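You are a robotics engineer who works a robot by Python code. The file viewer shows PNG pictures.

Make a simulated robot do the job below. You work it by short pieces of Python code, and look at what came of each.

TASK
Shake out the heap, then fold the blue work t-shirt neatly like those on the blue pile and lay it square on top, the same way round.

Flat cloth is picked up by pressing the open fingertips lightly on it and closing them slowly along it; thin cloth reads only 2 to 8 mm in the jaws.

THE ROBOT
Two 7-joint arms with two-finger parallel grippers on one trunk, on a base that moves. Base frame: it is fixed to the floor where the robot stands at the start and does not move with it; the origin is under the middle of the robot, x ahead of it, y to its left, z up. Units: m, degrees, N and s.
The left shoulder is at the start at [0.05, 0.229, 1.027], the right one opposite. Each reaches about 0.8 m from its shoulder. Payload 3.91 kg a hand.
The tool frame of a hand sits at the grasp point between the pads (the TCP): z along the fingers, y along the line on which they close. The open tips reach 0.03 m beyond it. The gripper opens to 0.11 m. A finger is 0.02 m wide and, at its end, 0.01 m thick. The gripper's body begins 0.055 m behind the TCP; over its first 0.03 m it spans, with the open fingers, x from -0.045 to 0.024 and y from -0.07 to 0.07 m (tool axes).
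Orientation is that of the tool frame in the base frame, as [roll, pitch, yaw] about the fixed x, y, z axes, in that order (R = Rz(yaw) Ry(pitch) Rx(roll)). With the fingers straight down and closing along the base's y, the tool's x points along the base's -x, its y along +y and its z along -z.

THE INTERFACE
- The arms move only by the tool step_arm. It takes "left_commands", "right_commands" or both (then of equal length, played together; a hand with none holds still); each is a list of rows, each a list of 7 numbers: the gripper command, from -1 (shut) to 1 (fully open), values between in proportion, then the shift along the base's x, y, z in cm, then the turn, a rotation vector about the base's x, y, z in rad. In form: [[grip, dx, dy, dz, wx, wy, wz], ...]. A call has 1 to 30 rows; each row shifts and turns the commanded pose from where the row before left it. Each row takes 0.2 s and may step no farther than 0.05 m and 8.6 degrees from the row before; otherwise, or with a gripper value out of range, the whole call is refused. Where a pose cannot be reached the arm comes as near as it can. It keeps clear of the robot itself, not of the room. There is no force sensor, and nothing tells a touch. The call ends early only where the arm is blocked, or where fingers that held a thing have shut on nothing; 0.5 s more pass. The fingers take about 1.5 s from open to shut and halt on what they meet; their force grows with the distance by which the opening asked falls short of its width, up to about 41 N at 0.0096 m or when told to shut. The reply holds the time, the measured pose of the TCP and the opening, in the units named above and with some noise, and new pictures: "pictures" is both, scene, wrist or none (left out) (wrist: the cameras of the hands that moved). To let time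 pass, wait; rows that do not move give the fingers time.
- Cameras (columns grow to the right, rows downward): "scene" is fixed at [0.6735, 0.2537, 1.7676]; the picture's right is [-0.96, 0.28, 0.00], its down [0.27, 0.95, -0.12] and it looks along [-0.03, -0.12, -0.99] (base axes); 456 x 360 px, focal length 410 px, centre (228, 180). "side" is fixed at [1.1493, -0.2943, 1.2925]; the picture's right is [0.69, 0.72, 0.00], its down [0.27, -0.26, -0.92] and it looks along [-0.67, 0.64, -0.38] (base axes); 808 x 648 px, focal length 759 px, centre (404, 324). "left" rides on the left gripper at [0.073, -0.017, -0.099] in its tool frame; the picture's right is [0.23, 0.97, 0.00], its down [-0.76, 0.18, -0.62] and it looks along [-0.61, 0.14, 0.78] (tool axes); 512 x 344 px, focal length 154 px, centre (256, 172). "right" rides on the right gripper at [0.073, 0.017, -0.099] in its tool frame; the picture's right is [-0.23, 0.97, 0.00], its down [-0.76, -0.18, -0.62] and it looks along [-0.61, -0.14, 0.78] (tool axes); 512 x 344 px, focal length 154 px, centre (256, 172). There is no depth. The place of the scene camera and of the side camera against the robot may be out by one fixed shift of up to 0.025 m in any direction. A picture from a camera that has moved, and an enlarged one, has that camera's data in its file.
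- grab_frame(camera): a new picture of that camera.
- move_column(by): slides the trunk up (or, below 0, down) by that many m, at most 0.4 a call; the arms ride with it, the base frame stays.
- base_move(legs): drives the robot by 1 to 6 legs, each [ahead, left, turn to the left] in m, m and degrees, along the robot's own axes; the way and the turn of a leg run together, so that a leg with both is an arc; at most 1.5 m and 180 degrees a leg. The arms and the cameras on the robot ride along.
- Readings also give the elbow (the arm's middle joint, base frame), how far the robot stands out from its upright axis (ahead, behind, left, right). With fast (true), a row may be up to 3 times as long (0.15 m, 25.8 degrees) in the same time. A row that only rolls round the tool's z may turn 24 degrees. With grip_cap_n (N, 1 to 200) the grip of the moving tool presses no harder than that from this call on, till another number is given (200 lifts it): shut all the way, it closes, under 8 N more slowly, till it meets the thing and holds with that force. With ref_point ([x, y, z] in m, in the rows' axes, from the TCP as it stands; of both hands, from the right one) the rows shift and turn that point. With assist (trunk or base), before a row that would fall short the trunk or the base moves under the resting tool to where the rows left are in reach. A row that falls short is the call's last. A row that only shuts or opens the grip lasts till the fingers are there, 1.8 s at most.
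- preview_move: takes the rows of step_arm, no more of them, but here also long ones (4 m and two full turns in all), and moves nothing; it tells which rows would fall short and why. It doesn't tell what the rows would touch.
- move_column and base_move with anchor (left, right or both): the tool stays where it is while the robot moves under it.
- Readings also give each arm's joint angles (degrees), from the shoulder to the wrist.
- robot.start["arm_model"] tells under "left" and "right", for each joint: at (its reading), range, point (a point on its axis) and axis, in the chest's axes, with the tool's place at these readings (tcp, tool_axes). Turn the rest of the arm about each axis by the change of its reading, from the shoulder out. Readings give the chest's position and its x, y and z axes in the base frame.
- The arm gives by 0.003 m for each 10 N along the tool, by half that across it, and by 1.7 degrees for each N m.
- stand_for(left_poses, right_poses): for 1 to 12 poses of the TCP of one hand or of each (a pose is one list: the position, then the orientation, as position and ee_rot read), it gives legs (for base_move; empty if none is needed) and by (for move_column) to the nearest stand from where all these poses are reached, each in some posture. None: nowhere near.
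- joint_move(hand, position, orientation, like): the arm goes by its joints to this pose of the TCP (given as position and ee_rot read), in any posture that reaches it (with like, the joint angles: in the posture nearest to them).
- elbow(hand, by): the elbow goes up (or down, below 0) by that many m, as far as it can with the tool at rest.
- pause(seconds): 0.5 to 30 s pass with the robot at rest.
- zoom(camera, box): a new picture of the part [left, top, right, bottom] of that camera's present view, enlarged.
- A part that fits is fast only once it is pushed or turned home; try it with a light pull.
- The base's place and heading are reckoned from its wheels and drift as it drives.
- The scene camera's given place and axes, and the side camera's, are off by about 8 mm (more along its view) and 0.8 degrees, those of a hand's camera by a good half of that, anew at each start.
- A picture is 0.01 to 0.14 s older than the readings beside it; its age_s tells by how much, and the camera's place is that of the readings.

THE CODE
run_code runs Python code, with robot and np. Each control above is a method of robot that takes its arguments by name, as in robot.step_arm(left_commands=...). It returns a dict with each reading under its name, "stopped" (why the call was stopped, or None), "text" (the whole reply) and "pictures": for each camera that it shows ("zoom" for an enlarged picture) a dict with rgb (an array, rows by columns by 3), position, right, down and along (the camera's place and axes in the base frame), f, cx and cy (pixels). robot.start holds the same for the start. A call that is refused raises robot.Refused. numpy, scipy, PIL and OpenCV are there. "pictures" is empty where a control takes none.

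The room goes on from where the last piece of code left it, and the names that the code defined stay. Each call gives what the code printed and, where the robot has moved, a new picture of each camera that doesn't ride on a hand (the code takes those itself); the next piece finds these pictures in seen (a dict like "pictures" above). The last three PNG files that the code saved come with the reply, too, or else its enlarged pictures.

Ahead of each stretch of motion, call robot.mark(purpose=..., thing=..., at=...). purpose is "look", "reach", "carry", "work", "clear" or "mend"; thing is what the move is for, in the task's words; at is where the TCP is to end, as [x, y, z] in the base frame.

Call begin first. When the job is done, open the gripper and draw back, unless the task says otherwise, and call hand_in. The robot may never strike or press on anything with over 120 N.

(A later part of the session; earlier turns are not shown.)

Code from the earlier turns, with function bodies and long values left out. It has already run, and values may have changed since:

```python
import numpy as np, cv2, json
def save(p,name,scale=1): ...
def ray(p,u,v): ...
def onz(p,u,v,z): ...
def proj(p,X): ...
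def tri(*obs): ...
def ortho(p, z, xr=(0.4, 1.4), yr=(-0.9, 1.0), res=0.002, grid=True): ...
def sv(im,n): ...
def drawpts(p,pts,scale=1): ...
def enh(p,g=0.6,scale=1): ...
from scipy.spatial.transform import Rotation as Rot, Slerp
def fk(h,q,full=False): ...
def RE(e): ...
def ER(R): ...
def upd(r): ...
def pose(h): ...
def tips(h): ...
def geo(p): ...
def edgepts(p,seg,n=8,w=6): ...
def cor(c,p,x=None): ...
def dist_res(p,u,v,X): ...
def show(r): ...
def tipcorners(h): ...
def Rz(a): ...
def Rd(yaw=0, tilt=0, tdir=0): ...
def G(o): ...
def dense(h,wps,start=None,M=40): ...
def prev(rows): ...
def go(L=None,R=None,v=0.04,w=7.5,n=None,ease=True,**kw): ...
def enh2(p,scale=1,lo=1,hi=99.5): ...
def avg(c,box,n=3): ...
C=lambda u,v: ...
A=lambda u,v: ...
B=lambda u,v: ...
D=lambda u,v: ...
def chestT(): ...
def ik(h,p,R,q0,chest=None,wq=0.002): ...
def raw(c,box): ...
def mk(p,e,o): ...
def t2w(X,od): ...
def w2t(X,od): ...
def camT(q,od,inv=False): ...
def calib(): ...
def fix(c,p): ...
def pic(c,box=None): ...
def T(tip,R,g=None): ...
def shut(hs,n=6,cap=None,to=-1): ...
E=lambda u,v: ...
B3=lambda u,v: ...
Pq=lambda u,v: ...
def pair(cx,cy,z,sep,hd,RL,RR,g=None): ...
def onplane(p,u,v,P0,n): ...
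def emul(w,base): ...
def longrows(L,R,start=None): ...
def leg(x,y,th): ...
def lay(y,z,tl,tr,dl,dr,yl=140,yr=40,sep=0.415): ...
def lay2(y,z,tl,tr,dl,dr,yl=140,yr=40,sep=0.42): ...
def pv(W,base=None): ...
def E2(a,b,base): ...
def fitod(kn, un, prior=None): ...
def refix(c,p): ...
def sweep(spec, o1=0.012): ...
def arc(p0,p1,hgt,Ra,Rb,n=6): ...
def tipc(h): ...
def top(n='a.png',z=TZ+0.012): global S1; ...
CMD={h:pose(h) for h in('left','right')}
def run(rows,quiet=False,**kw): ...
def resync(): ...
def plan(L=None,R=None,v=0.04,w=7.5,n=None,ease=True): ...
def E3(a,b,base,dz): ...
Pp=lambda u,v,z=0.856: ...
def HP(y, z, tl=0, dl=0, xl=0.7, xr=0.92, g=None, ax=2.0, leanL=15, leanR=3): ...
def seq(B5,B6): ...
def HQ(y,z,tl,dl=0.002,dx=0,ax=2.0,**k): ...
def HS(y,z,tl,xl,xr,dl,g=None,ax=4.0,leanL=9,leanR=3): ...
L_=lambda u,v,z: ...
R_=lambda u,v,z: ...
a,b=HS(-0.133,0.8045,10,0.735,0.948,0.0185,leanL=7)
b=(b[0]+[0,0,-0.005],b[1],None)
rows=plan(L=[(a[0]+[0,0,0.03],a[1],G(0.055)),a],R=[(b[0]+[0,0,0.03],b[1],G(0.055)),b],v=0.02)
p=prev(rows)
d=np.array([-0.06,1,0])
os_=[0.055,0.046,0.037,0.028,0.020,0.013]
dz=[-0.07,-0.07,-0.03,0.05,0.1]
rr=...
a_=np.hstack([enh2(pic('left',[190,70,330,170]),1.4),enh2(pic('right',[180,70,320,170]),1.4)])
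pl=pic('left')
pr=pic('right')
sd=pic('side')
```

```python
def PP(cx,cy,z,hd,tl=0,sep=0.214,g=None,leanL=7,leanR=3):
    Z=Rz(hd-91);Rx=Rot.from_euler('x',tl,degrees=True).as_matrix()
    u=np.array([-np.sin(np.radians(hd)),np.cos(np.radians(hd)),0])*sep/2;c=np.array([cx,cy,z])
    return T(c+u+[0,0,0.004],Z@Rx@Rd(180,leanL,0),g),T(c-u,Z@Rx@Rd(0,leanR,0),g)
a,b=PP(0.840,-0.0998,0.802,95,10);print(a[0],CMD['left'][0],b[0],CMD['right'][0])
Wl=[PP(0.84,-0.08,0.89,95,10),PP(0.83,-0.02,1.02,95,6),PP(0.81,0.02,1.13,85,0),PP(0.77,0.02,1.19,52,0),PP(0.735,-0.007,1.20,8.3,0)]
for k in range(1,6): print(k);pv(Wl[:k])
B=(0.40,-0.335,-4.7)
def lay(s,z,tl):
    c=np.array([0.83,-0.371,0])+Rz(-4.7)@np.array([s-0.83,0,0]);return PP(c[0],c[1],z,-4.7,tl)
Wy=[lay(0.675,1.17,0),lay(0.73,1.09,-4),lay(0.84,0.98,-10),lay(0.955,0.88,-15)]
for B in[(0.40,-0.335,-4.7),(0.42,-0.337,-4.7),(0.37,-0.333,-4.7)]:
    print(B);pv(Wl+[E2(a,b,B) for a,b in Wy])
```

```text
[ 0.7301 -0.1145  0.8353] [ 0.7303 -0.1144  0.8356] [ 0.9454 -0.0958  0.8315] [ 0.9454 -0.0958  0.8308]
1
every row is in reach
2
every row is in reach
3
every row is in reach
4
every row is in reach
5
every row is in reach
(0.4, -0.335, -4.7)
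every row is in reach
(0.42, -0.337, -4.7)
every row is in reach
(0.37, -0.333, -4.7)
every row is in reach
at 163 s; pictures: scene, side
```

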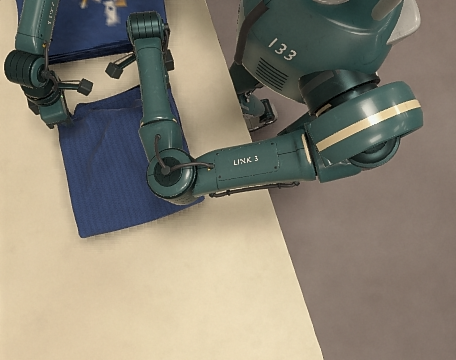

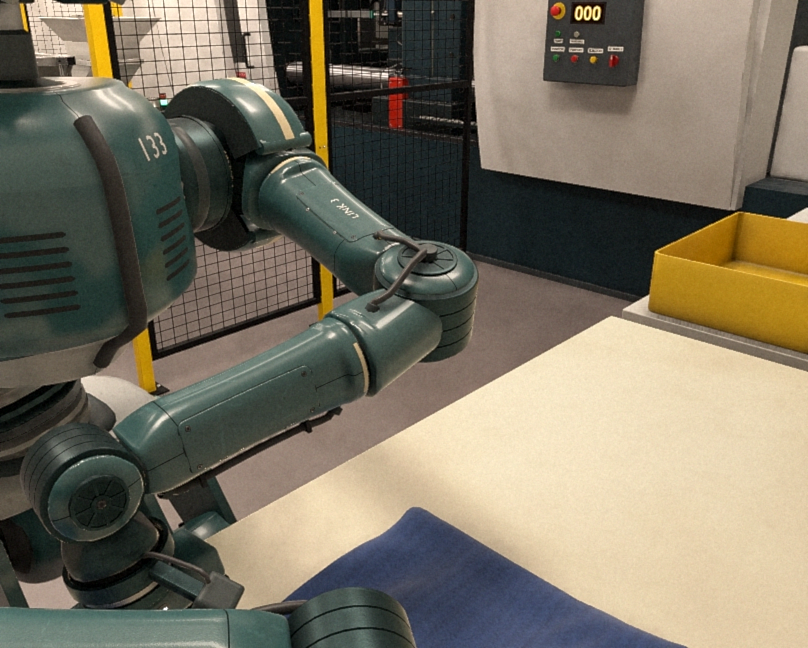

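```python
W=[PP(0.84,-0.093,0.85,95,10),PP(0.838,-0.07,0.93,95,9)]
robot.mark(purpose='carry',thing='folded blue work t-shirt',at=[float(v) for v in W[-1][0][0]])
r=go(L=[w[0] for w in W],R=[w[1] for w in W],v=0.03)
pl=pic('left');pr=pic('right');sd=pic('side')
sv(np.hstack([enh2(pl,1.6),enh2(pr,1.6)]),'a.png');top('c.png')
```

```text
stopped: None | t 165.1
left [0.7277, -0.0841, 0.9629] [-171.1, -6.9, 2.9] open 0.004 q [95.0, -3.0, -91.6, 102.7, -90.7, 97.1, 100.8] elb [0.7258, 0.1849, 1.1632]
right [0.9436, -0.0657, 0.9594] [170.6, 2.7, -176.6] open 0.0068 q [93.6, 26.4, -93.7, 81.2, -84.0, 79.0, -121.2] elb [0.7811, -0.354, 1.1531]
base [0.4001, -0.0562, 8.3] chest [0.3993, -0.0555, 1.1367]
at 165 s; pictures: scene, side, a.png, c.png
```

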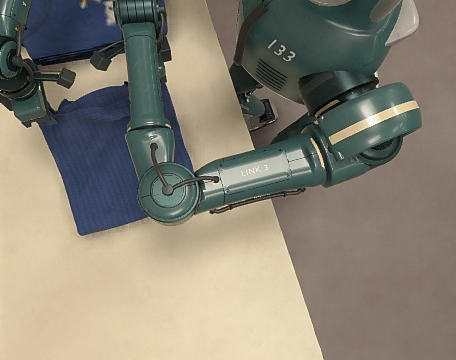

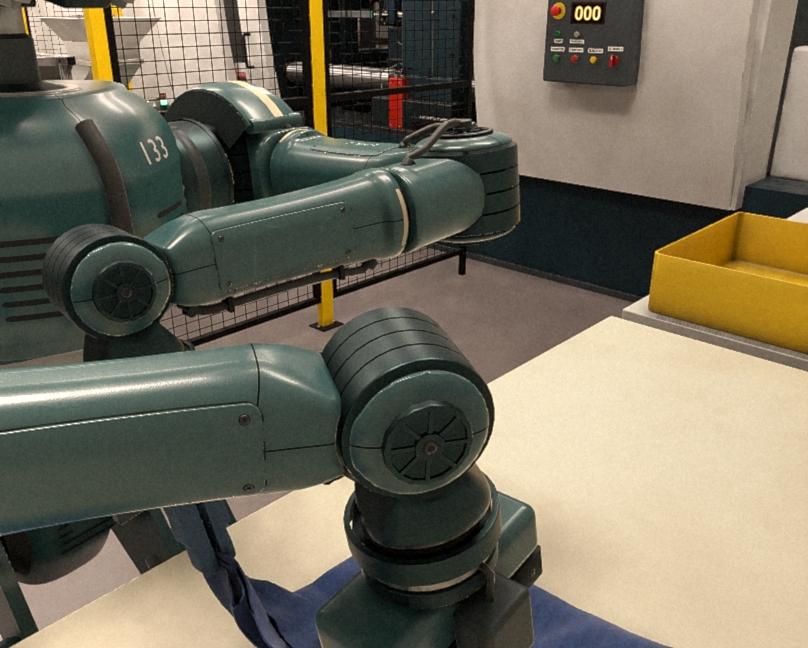

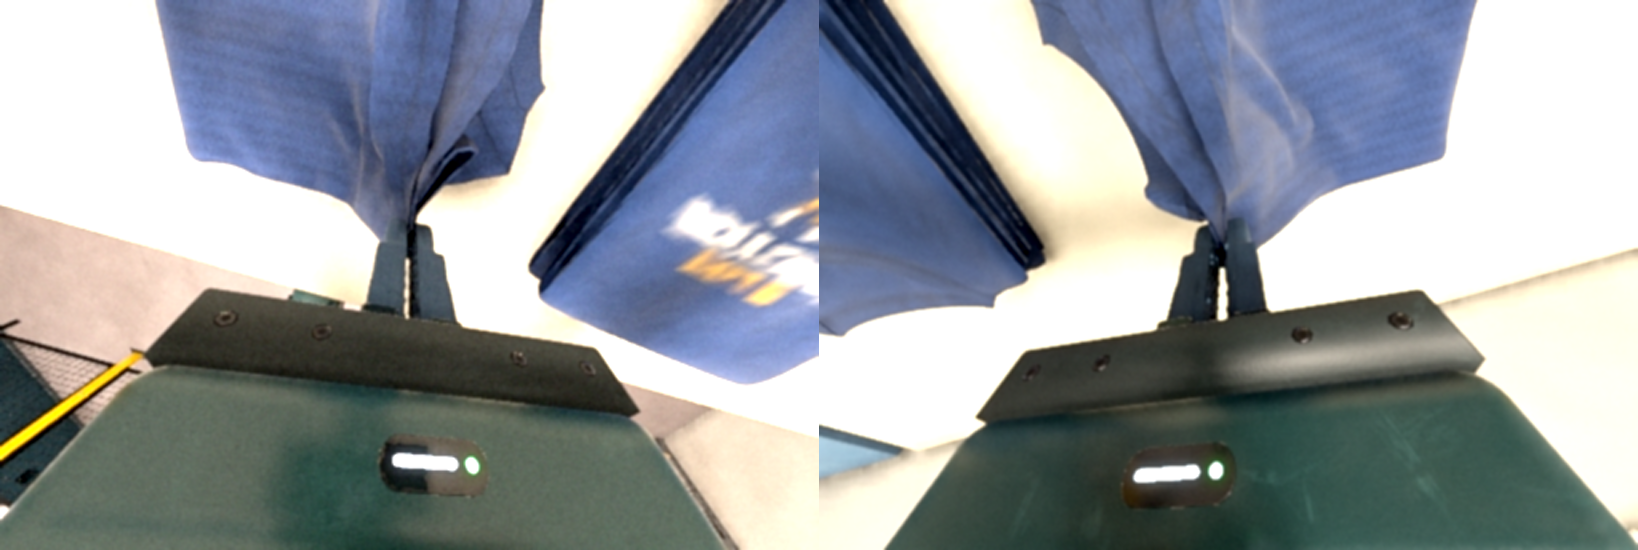

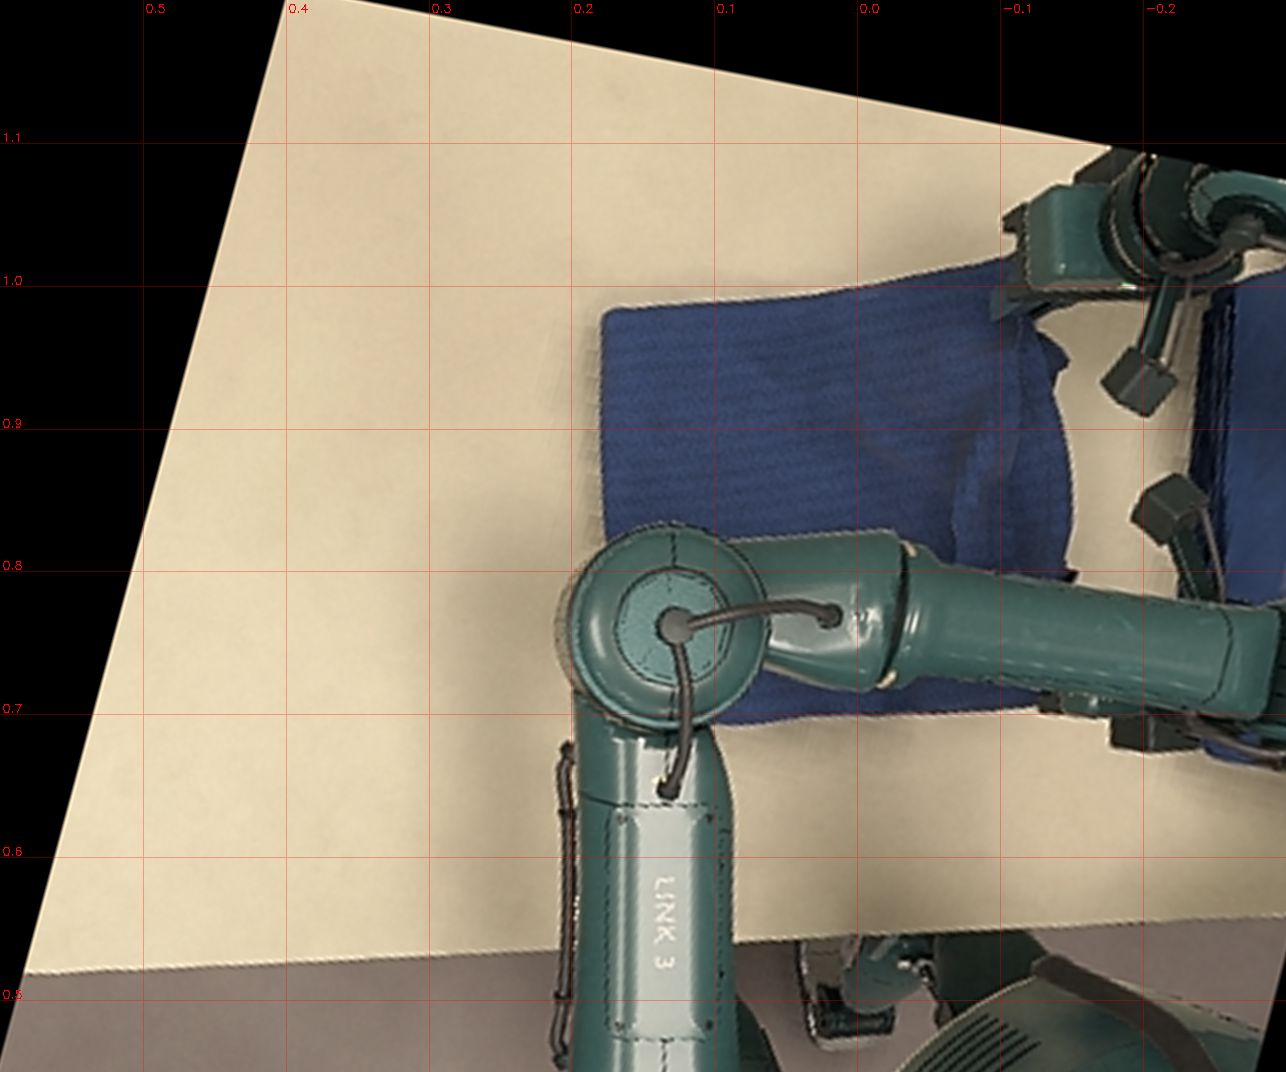

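```python
zl=avg('left',[170,0,380,160],2);zr=avg('right',[120,0,330,160],2);zs=avg('side',[120,470,380,648],2)
print(zl['rgb'].shape,zs['rgb'].shape)
sv(enh2(zl,1.5),'a.png');sv(enh2(zr,1.5),'b.png');sv(enh2(zs,1.2),'c.png')
```

```text
(344, 512, 3) (648, 808, 3)
at 165 s; pictures: a.png, b.png, c.png
```

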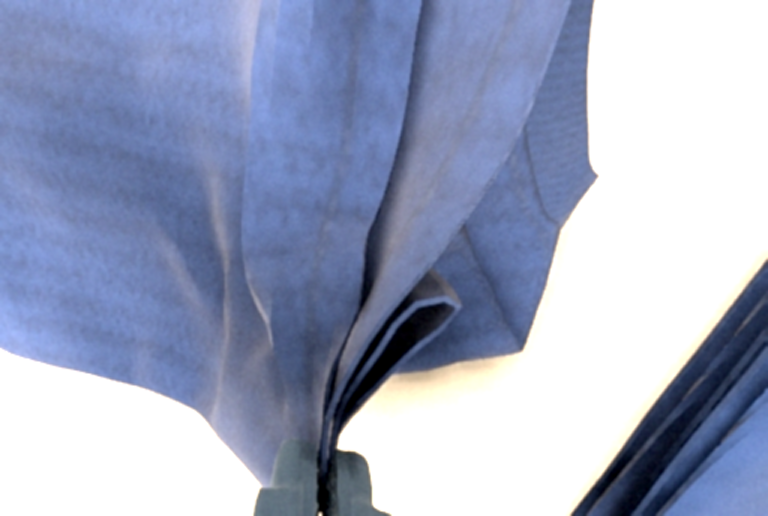

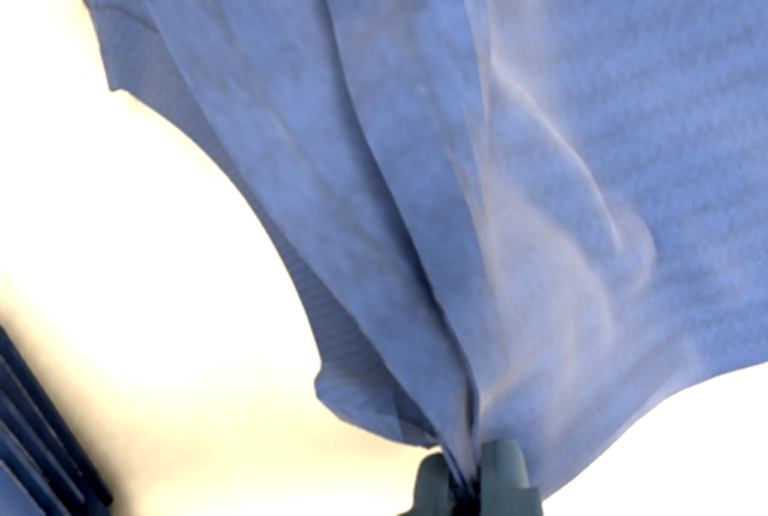

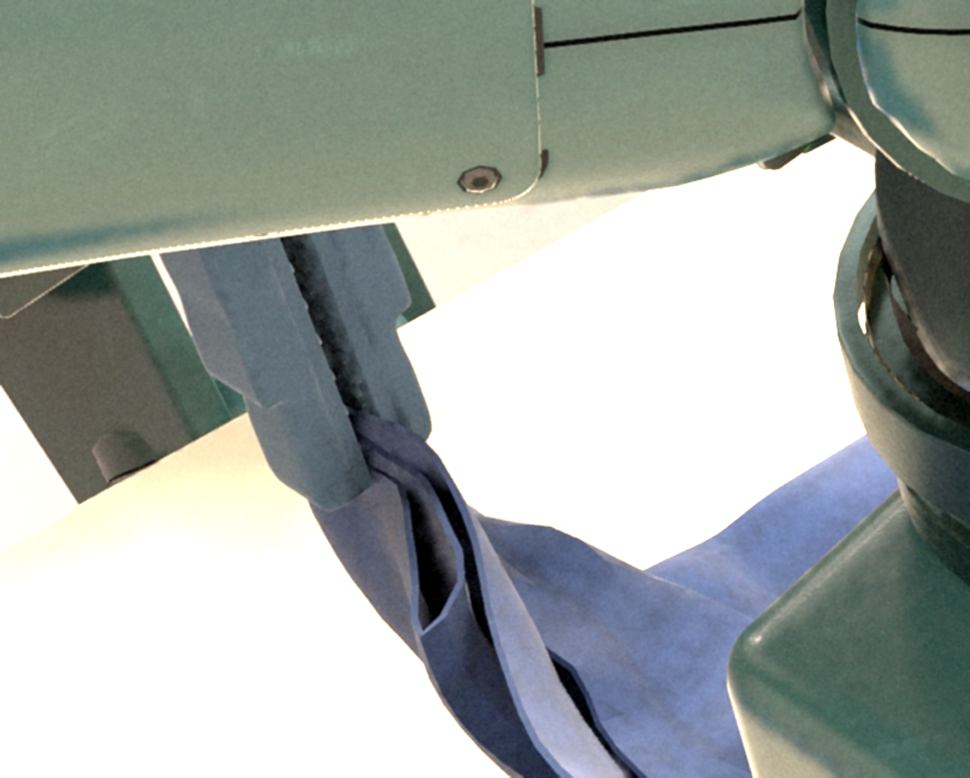

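```python
X,e=tri((zl,597/1.5,176/1.5),(zr,112/1.5,90/1.5));print('collar near tip',X,e)
for z in(0.803,0.815,0.83):
    print(z,'corner',onz(zl,522/1.5,350/1.5,z),'collar base',onz(zl,559/1.5,226/1.5,z),'tip',onz(zl,597/1.5,176/1.5,z),'side',onz(zl,400/1.5,372/1.5,z),'flap',onz(zl,465/1.5,232/1.5,z))
print('fold near corner',onz(pl,192/1.6,158/1.6,0.81),'far',onz(pr,(1445-819)/1.6,155/1.6,0.81))
print(tipc('left'),tipc('right'))
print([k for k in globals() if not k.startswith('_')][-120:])
```

```text
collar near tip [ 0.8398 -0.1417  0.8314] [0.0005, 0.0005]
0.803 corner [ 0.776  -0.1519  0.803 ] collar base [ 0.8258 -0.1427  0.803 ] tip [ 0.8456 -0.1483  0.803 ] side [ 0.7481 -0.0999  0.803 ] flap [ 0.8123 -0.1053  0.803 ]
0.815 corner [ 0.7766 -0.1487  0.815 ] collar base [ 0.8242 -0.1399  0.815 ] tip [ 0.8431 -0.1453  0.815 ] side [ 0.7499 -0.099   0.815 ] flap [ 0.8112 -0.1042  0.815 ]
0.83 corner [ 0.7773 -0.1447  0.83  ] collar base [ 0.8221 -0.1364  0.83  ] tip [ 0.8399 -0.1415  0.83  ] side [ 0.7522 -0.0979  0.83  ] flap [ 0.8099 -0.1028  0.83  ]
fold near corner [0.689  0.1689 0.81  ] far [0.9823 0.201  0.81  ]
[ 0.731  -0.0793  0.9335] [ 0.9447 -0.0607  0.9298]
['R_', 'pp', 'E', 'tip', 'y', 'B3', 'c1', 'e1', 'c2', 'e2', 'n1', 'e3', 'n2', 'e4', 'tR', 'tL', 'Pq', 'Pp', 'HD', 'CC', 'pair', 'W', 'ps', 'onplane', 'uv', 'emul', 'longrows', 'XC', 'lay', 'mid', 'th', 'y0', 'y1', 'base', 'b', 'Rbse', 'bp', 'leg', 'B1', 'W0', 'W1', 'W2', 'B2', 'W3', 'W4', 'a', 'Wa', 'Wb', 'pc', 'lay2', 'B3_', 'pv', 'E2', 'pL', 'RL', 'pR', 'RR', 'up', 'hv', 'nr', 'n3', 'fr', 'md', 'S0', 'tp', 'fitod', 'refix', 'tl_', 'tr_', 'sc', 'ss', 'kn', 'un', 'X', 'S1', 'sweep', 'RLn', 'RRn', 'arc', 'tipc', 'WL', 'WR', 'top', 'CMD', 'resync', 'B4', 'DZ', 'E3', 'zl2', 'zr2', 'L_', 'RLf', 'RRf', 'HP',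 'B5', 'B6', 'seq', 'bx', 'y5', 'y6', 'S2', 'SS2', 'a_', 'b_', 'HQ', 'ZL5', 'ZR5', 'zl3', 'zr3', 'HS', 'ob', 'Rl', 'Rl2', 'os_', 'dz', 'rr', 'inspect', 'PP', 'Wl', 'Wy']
at 165 s; pictures: none, as the robot has not moved
```

```python
z1=avg('right',[205,120,295,180],3);z2=avg('left',[215,105,305,165],3)
def enh3(p,scale=1.5,g=0.6):
    im=np.asarray(p['rgb']).astype(np.float32);im=np.clip(im/170,0,1)**g
    return cv2.resize((im*255).astype(np.uint8),None,fx=scale,fy=scale,interpolation=cv2.INTER_CUBIC)
sv(np.hstack([enh3(z2),enh3(z1)]),'a.png')
z3=avg('scene',[10,70,110,150],3);sv(enh3(z3,2),'b.png')
```

```text
at 165 s; pictures: a.png, b.png
```

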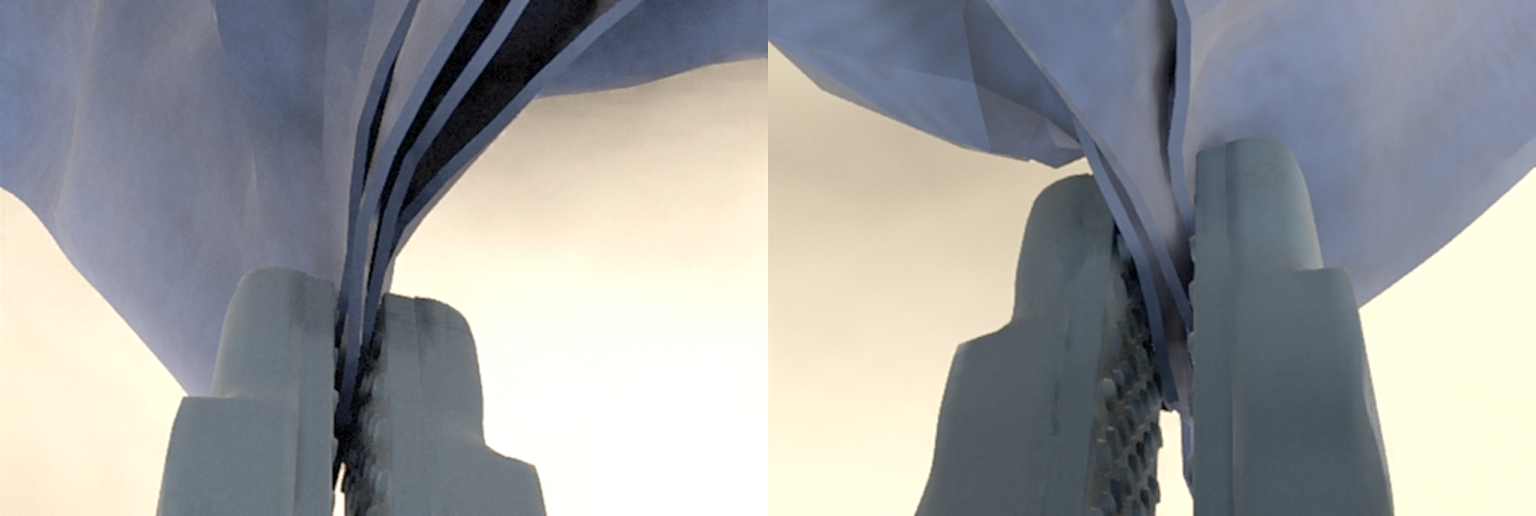

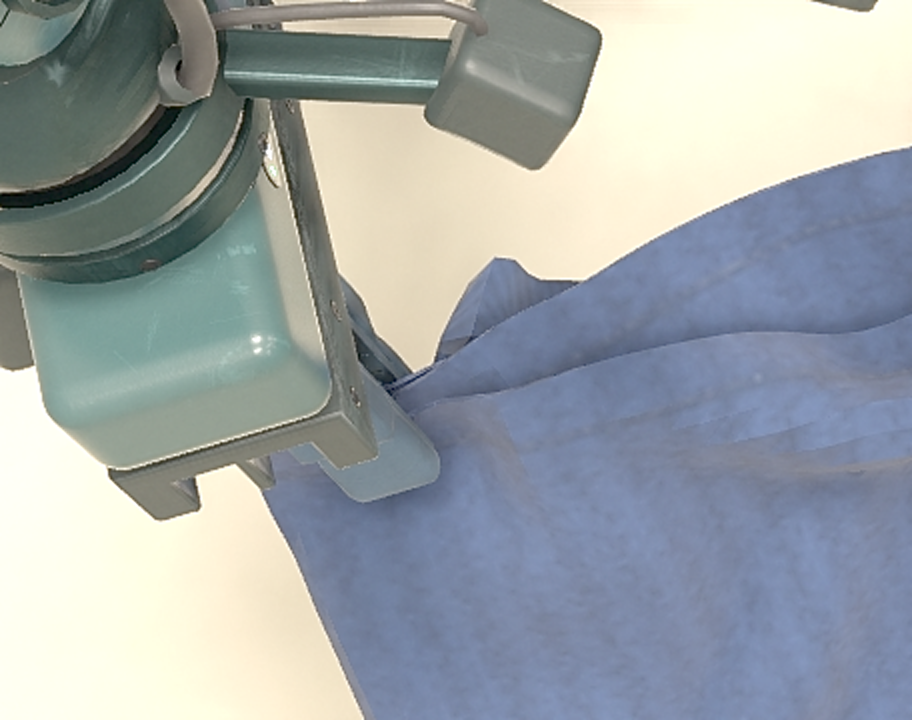

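```python
W=[PP(0.843,-0.093,0.87,95,10),PP(0.845,-0.103,0.818,95,10)]
robot.mark(purpose='mend',thing='folded blue work t-shirt (near shoulder slipped from the pinch)',at=[float(v) for v in W[-1][0][0]])
r=go(L=[w[0] for w in W],R=[w[1] for w in W],v=0.025)
pl=pic('left');pr=pic('right')
zl=avg('left',[170,0,380,160],2);zr=avg('right',[120,0,330,160],2)
sv(np.hstack([enh2(pl,1.6),enh2(pr,1.6)]),'a.png');sv(np.hstack([enh2(zl,1.5),enh2(zr,1.5)]),'b.png');top('c.png')
```

```text
stopped: None | t 167.2
left [0.7348, -0.1175, 0.8515] [-170.1, -7.0, 2.8] open 0.004 q [84.8, -11.2, -103.8, 91.5, -100.9, 88.3, 99.9] elb [0.723, 0.142, 1.105]
right [0.9502, -0.0993, 0.8471] [170.3, 2.9, -176.5] open 0.0068 q [82.6, 29.8, -97.5, 79.5, -90.9, 68.3, -126.1] elb [0.7741, -0.372, 1.098]
base [0.4001, -0.0562, 8.3] chest [0.3991, -0.0555, 1.1367]
at 167 s; pictures: scene, side, a.png, b.png, c.png
```

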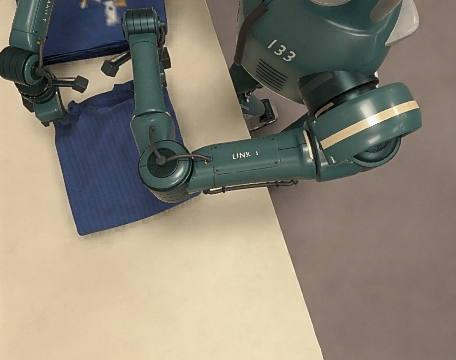

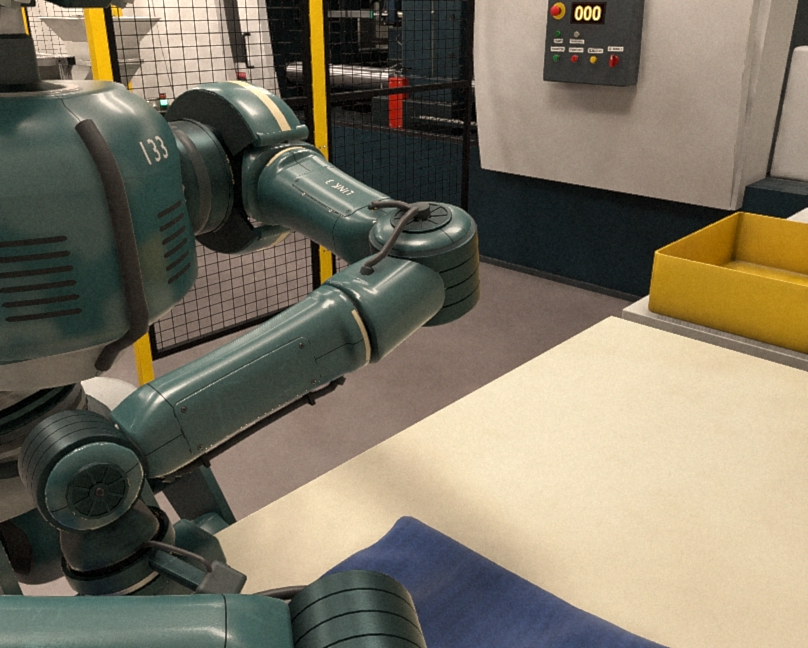

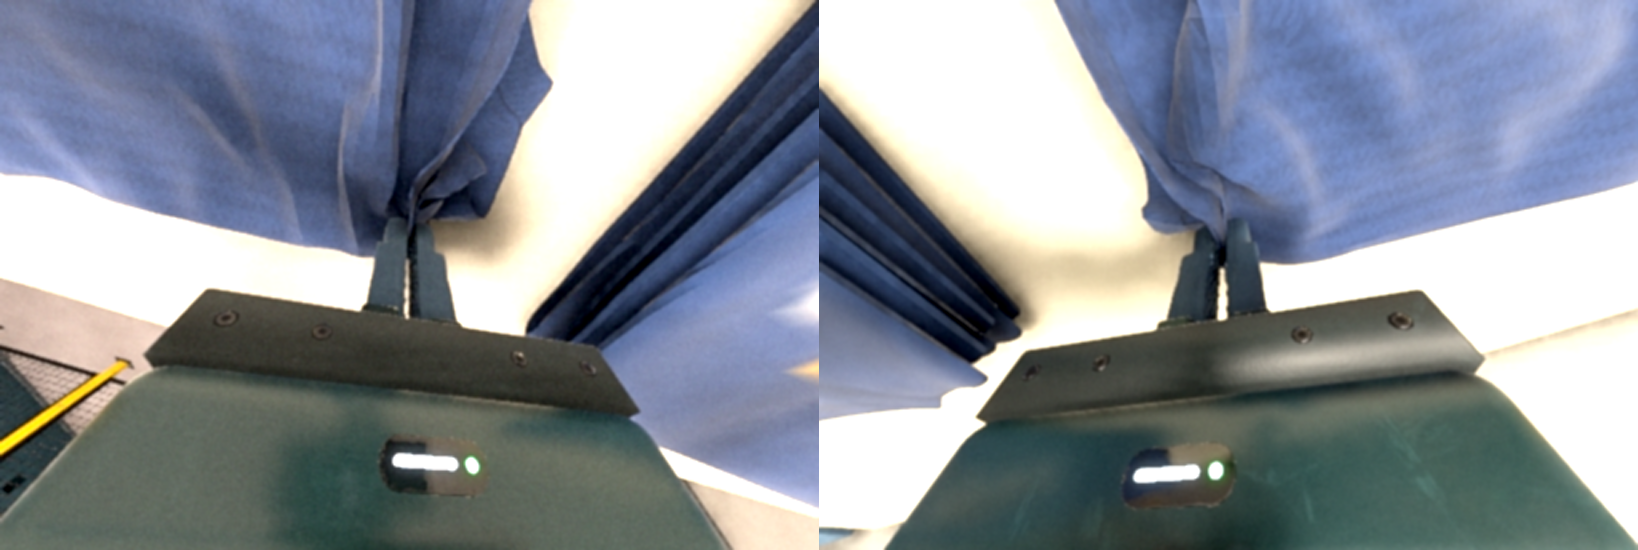

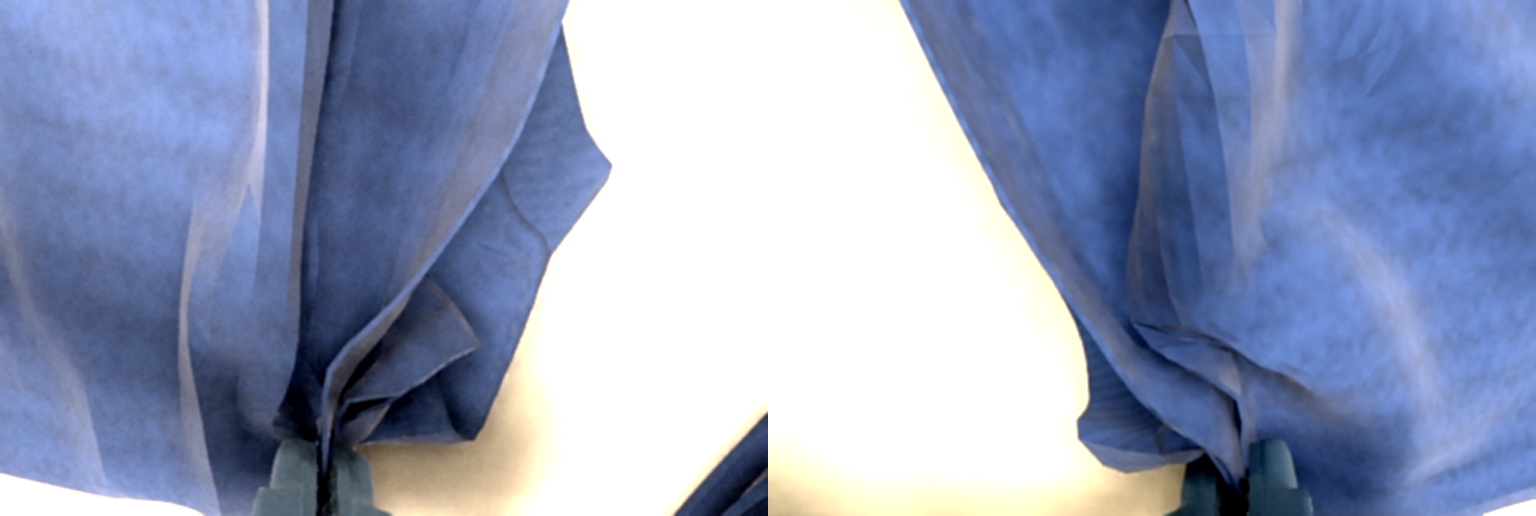

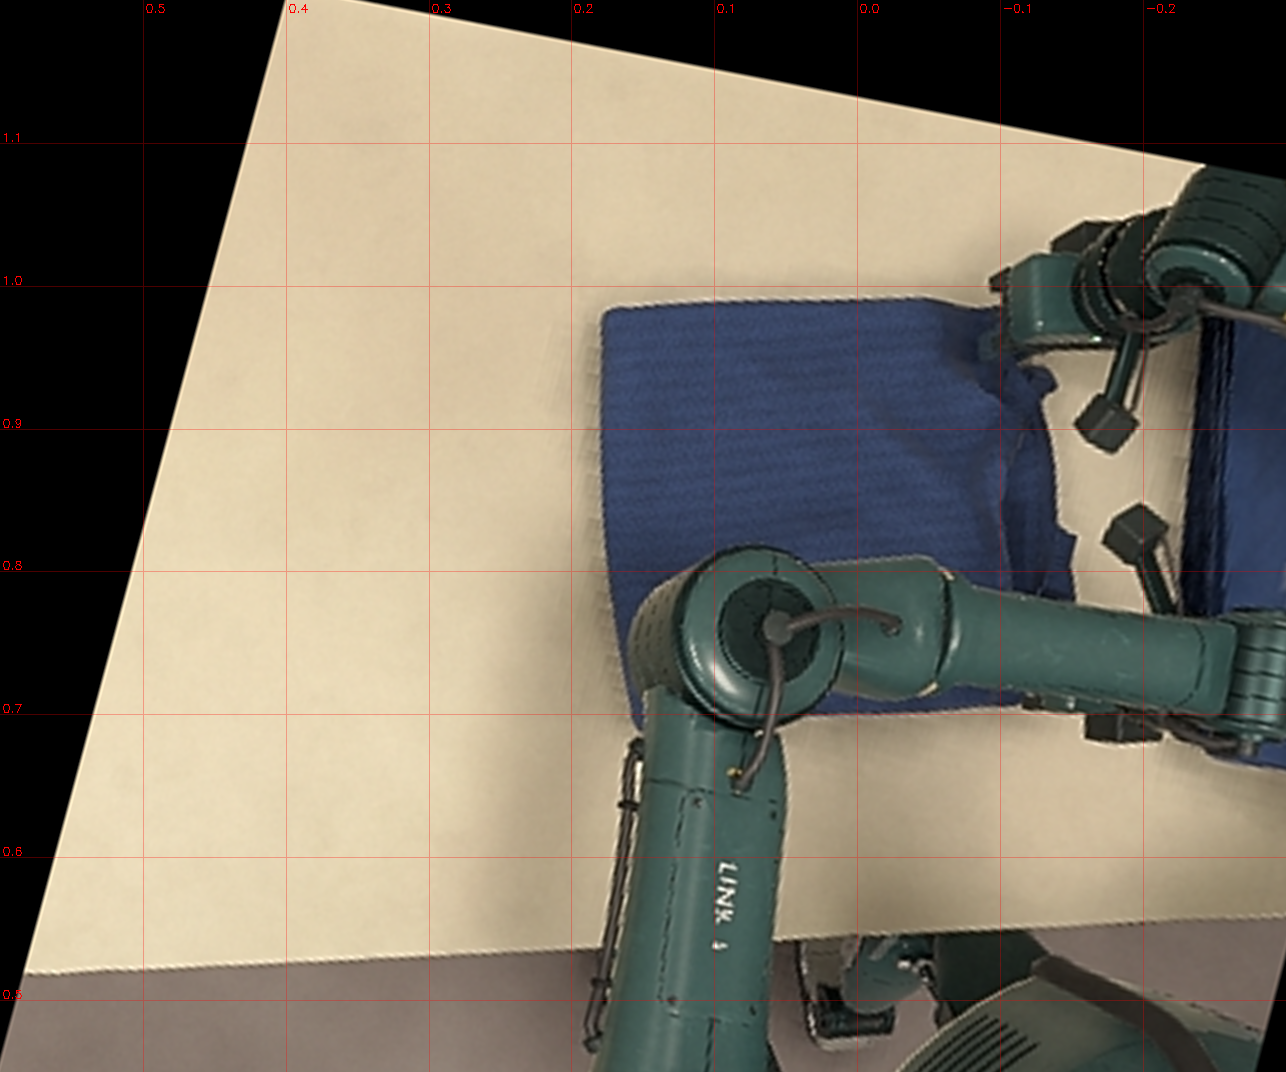

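```python
for z in(0.803,0.812):
    print(z,'corner',onz(zl,474/1.5,440/1.5,z),'collar base',onz(zl,549/1.5,255/1.5,z),'tip',onz(zl,611/1.5,166/1.5,z),'side',onz(zl,370/1.5,441/1.5,z))
for z in (0.81,0.82,0.83):print('far tip',onz(zr,(1078-768)/1.5,438/1.5,z))
print('near side edge',[onz(pl,u/1.6,v/1.6,0.81).round(3) for u,v in[(5,175),(100,200),(250,235),(360,255)]])
print('far side edge',[onz(pr,(u-819)/1.6,v/1.6,0.81).round(3) for u,v in[(1630,185),(1500,218),(1400,248),(1290,262)]])
print(tips('left'),tips('right'))
sv(np.hstack([ortho(pl,0.808,xr=(0.66,0.90),yr=(-0.22,0.0),res=0.0004),ortho(pr,0.808,xr=(0.78,1.02),yr=(-0.22,0.0),res=0.0004)]),'a.png')
z3=avg('scene',[30,60,190,160],3);sv(enh3(z3,2.5,0.7),'b.png')
```

```text
0.803 corner [ 0.7606 -0.1535  0.803 ] collar base [ 0.8113 -0.1502  0.803 ] tip [ 0.8318 -0.1546  0.803 ] side [ 0.7495 -0.1231  0.803 ]
0.812 corner [ 0.7626 -0.1513  0.812 ] collar base [ 0.8105 -0.1482  0.812 ] tip [ 0.8298 -0.1524  0.812 ] side [ 0.7521 -0.1227  0.812 ]
far tip [ 0.9317 -0.1379  0.81  ]
far tip [ 0.9274 -0.1353  0.82  ]
far tip [ 0.9231 -0.1327  0.83  ]
near side edge [array([0.678, 0.182, 0.81 ]), array([0.684, 0.11 , 0.81 ]), array([ 0.697, -0.004,  0.81 ]), array([ 0.71 , -0.084,  0.81 ])]
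far side edge [array([0.997, 0.228, 0.81 ]), array([0.998, 0.119, 0.81 ]), array([1.004, 0.039, 0.81 ]), array([ 0.991, -0.051,  0.81 ])]
[array([ 0.7377, -0.1053,  0.8234]), array([ 0.7386, -0.1191,  0.821 ])] [array([ 0.952 , -0.1024,  0.8162]), array([ 0.9508, -0.0859,  0.819 ])]
at 167 s; pictures: a.png, b.png
```

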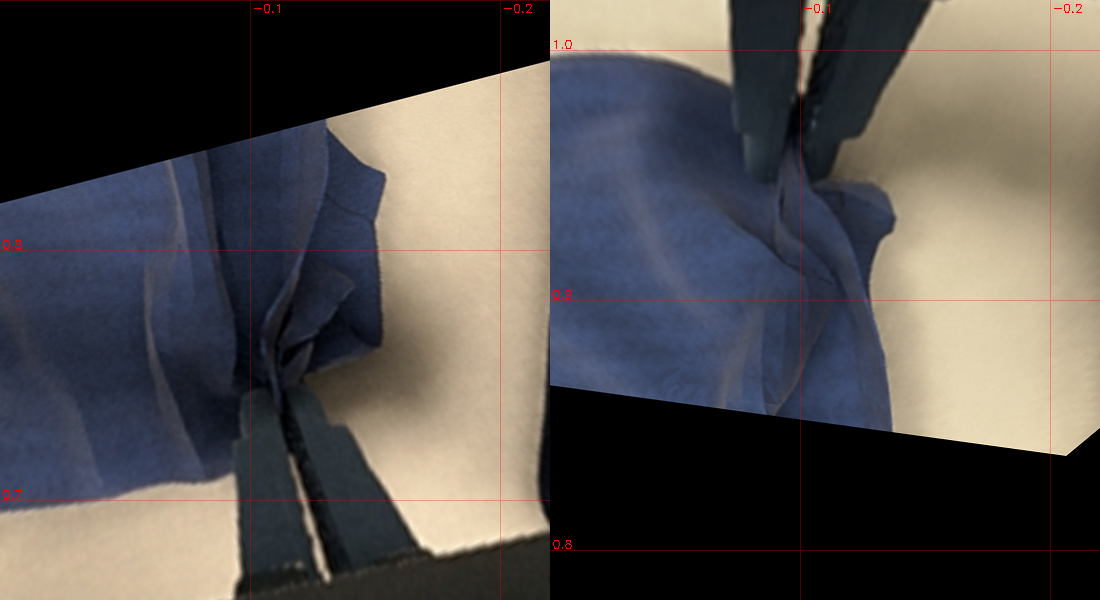

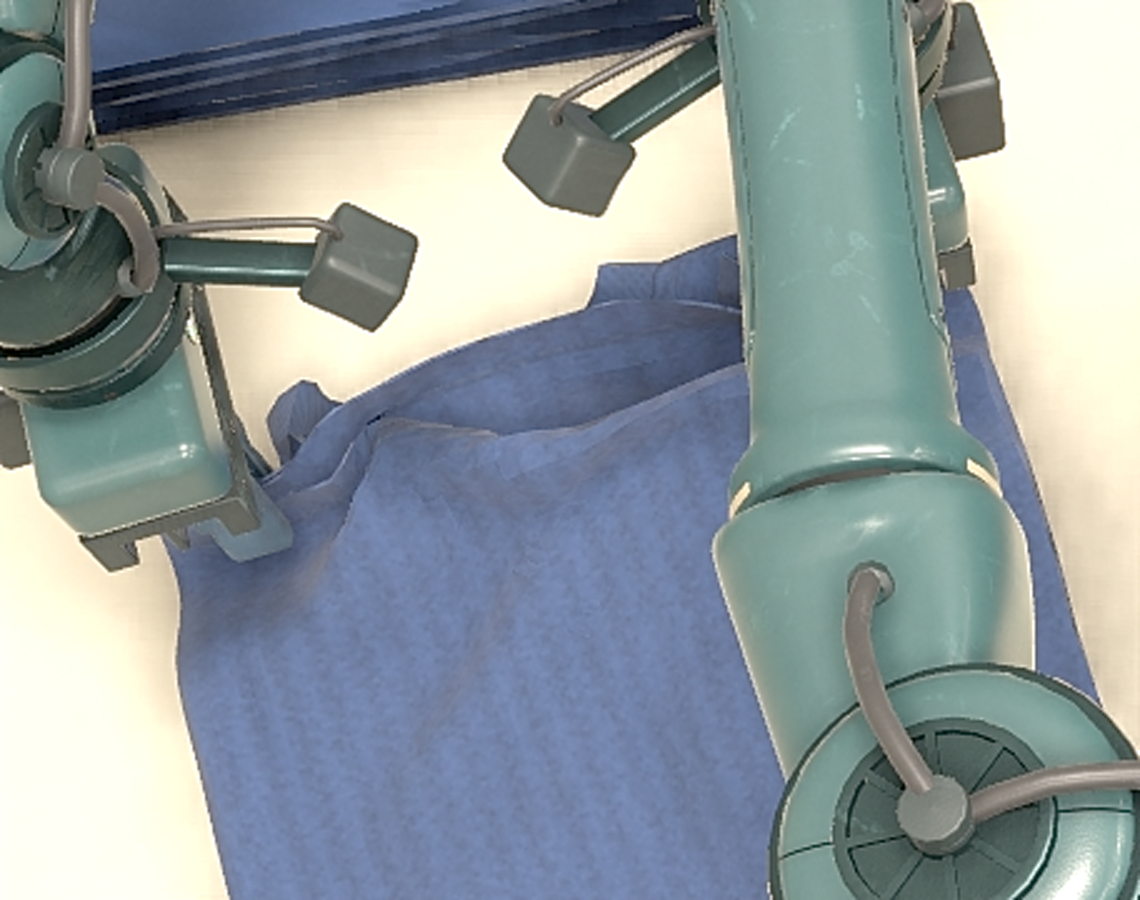

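```python
def RH(h,tl,lean,ax=4.0): return Rz(ax)@Rot.from_euler('x',tl,degrees=True).as_matrix()@Rd(180 if h=='left' else 0,lean,0)
def FO(h,p,o,tl,lean,which='outer',ax=4.0):
    R=RH(h,tl,lean,ax);u=R[:,1]*np.sign(R[1,1])   # from the outer to the inner finger
    c=np.array(p,float)+u*(o/2+0.005)*(1 if which=='outer' else -1)
    return T(c,R,G(o))
Rk=T([0.9515,-0.094,0.808],RH('right',10,3),-1)
L1=FO('left',[0.738,-0.101,0.817],0.004,10,7,'inner');L1=(L1[0],L1[1],-1)
L2=FO('left',[0.738,-0.101,0.822],0.035,12,8,'inner')
L3=FO('left',[0.750,-0.148,0.832],0.065,17,12)
L4=FO('left',[0.783,-0.147,0.826],0.07,20,16)
L5=FO('left',[0.783,-0.146,0.802],0.07,20,16)
L6=FO('left',[0.738,-0.149,0.802],0.07,20,10)
pv([(w,Rk) for w in(L1,L2,L3,L4,L5,L6)])
def campos(h,w): return w[0]+w[1]@np.array([0.073,-0.017 if h=='left' else 0.017,-0.099])
print('cam gap now',campos('left',CMD['left'])-campos('right',CMD['right']),'L4',campos('left',L4)-campos('right',Rk),campos('left',L5)-campos('right',Rk))
```

```text
every row is in reach
cam gap now [-0.0774 -0.0108  0.0164] L4 [-0.0552 -0.0358  0.0469] [-0.0552 -0.0348  0.0229]
at 167 s; pictures: scene, side
```

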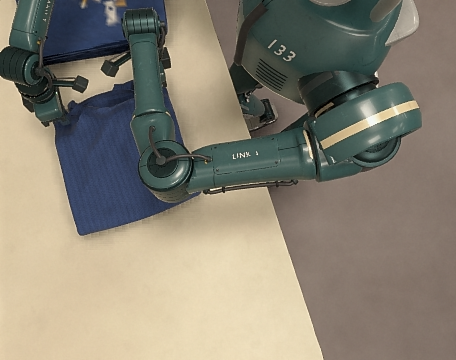

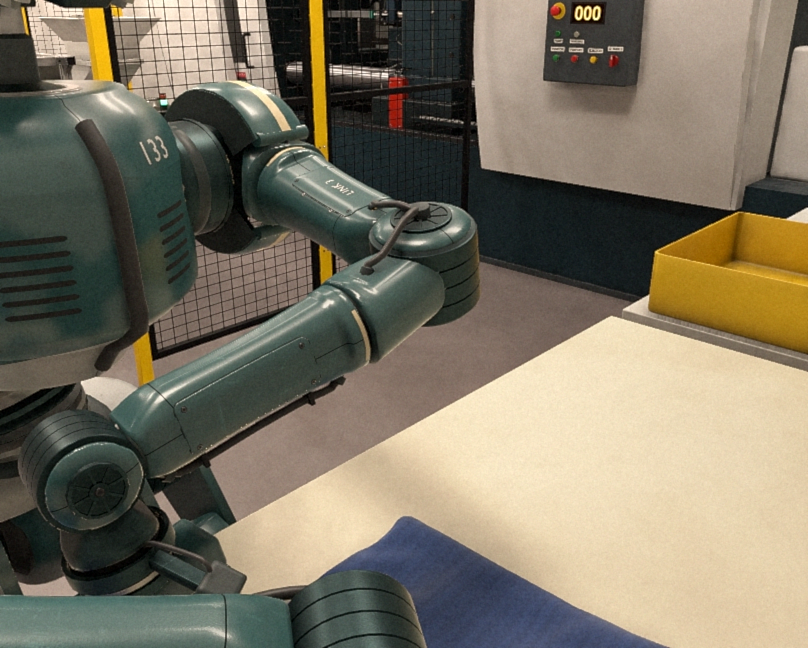

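```python
robot.mark(purpose='mend',thing='near shoulder of the blue work t-shirt',at=[float(v) for v in L4[0]])
r1=plan(L=[L1],R=[Rk],v=0.012,n=1)
sav={h:CMD[h] for h in CMD}
CMD['left']=(L1[0],L1[1]);CMD['right']=(Rk[0],Rk[1])
r2=plan(L=[L2,L3,L4],v=0.010,w=3)
CMD.update(sav)
rows={'left':r1['left']+r2['left'],'right':r1['right']+[[-1,0,0,0,0,0,0]]*len(r2['left'])}
print(len(rows['left']),[x[0] for x in rows['left']])
r=run(rows)
pl=pic('left');pr=pic('right')
zl=avg('left',[150,20,390,200],2);zr=avg('right',[120,0,330,160],2)
sv(np.hstack([enh2(zl,1.5),enh2(zr,1.5)]),'b.png')
sv(np.hstack([ortho(pl,0.806,xr=(0.66,0.90),yr=(-0.22,0.0),res=0.0004),ortho(pr,0.806,xr=(0.78,1.02),yr=(-0.22,0.0),res=0.0004)]),'a.png')
print(tips('left'))
```

```text
10 [-1.0, -0.81782, -0.45346, -0.22089, -0.03143, 0.15803, 0.20538, 0.23232, 0.25926, 0.27273]
stopped: None | t 169.7
left [0.7733, -0.1194, 0.8677] [-158.9, -15.1, -1.7] open 0.0691 q [88.8, -18.9, -107.6, 81.6, -102.4, 94.6, 95.1] elb [0.7171, 0.101, 1.1271]
right [0.9501, -0.0997, 0.8389] [169.7, 3.1, -176.4] open 0.0071 q [82.1, 29.7, -98.7, 79.1, -90.8, 66.3, -126.6] elb [0.7731, -0.3722, 1.0981]
base [0.4001, -0.0562, 8.3] chest [0.3989, -0.0558, 1.1392]
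[array([ 0.7783, -0.0718,  0.8544]), array([ 0.7835, -0.1458,  0.8269])]
at 170 s; pictures: scene, side, b.png, a.png
```

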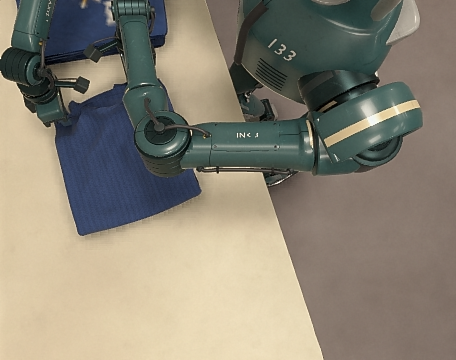

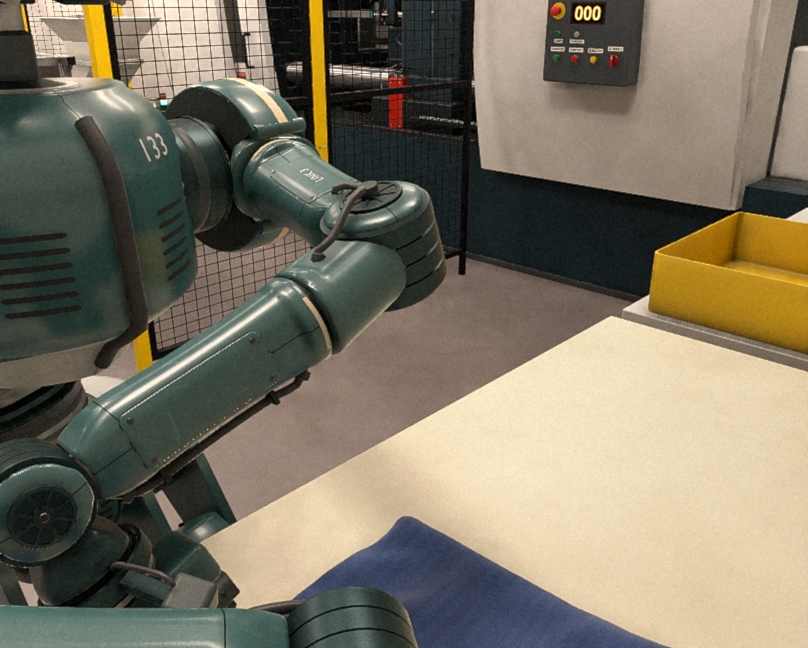

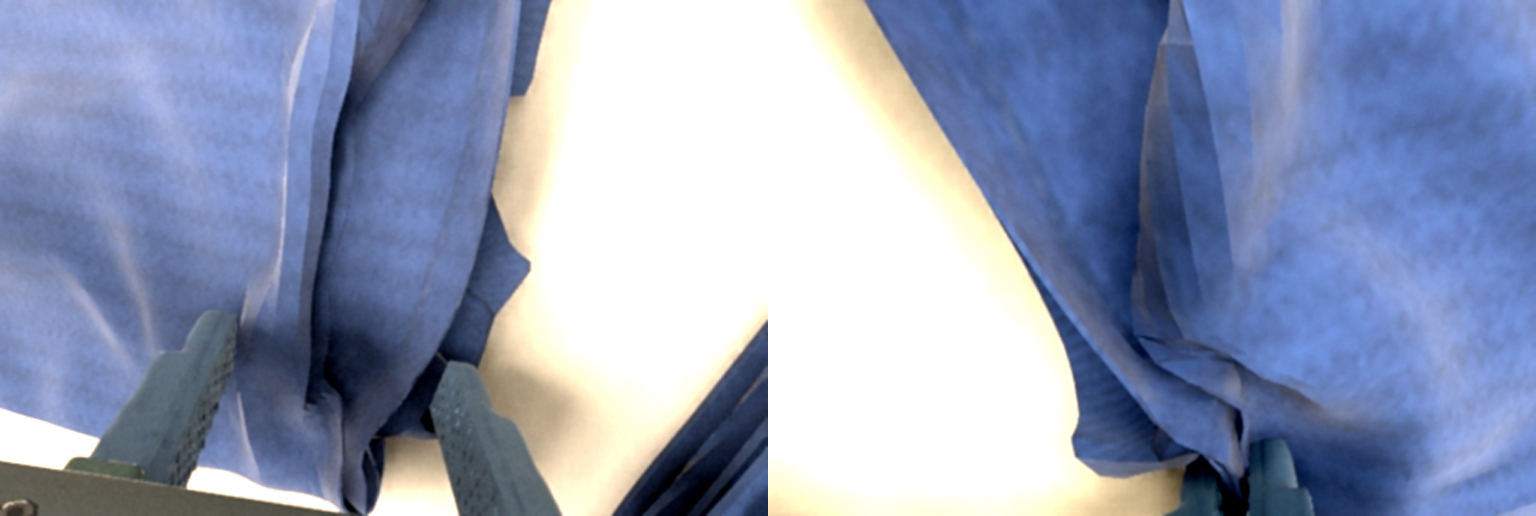

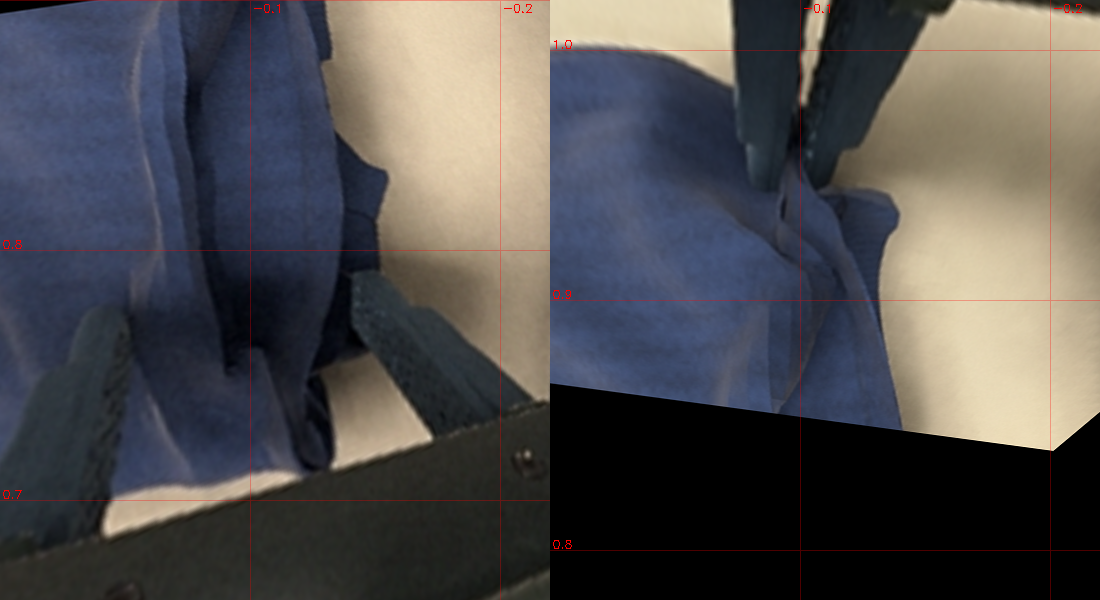

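```python
def defl(h):
    p,R=pose(h);d=p-CMD[h][0];rv=np.degrees(Rot.from_matrix(R@CMD[h][1].T).as_rotvec())
    print(h,'defl mm',(d*1000).round(1),'deg',rv.round(2),'tips',[t.round(4) for t in tips(h)])
CMD['left']=(L4[0],L4[1])
L5=FO('left',[0.781,-0.1465,0.801],0.07,20,16)
robot.mark(purpose='mend',thing='near shoulder of the blue work t-shirt',at=[float(v) for v in L5[0]])
r=go(L=[L5],v=0.012,quiet=True);CMD['left']=(L5[0],L5[1]);defl('left');defl('right')
zl=avg('left',[150,20,390,200],2);sv(enh2(zl,1.5),'b.png')
```

```text
left defl mm [ 0.9 -0.4  5.3] deg [ 0.05 -0.19  0.02] tips [array([ 0.7767, -0.0726,  0.8335]), array([ 0.782 , -0.1461,  0.8066])]
right defl mm [-0.3  0.4  0.7] deg [-0.1  -0.01 -0.01] tips [array([ 0.9517, -0.1023,  0.8086]), array([ 0.9504, -0.0855,  0.8116])]
at 171 s; pictures: scene, side, b.png
```

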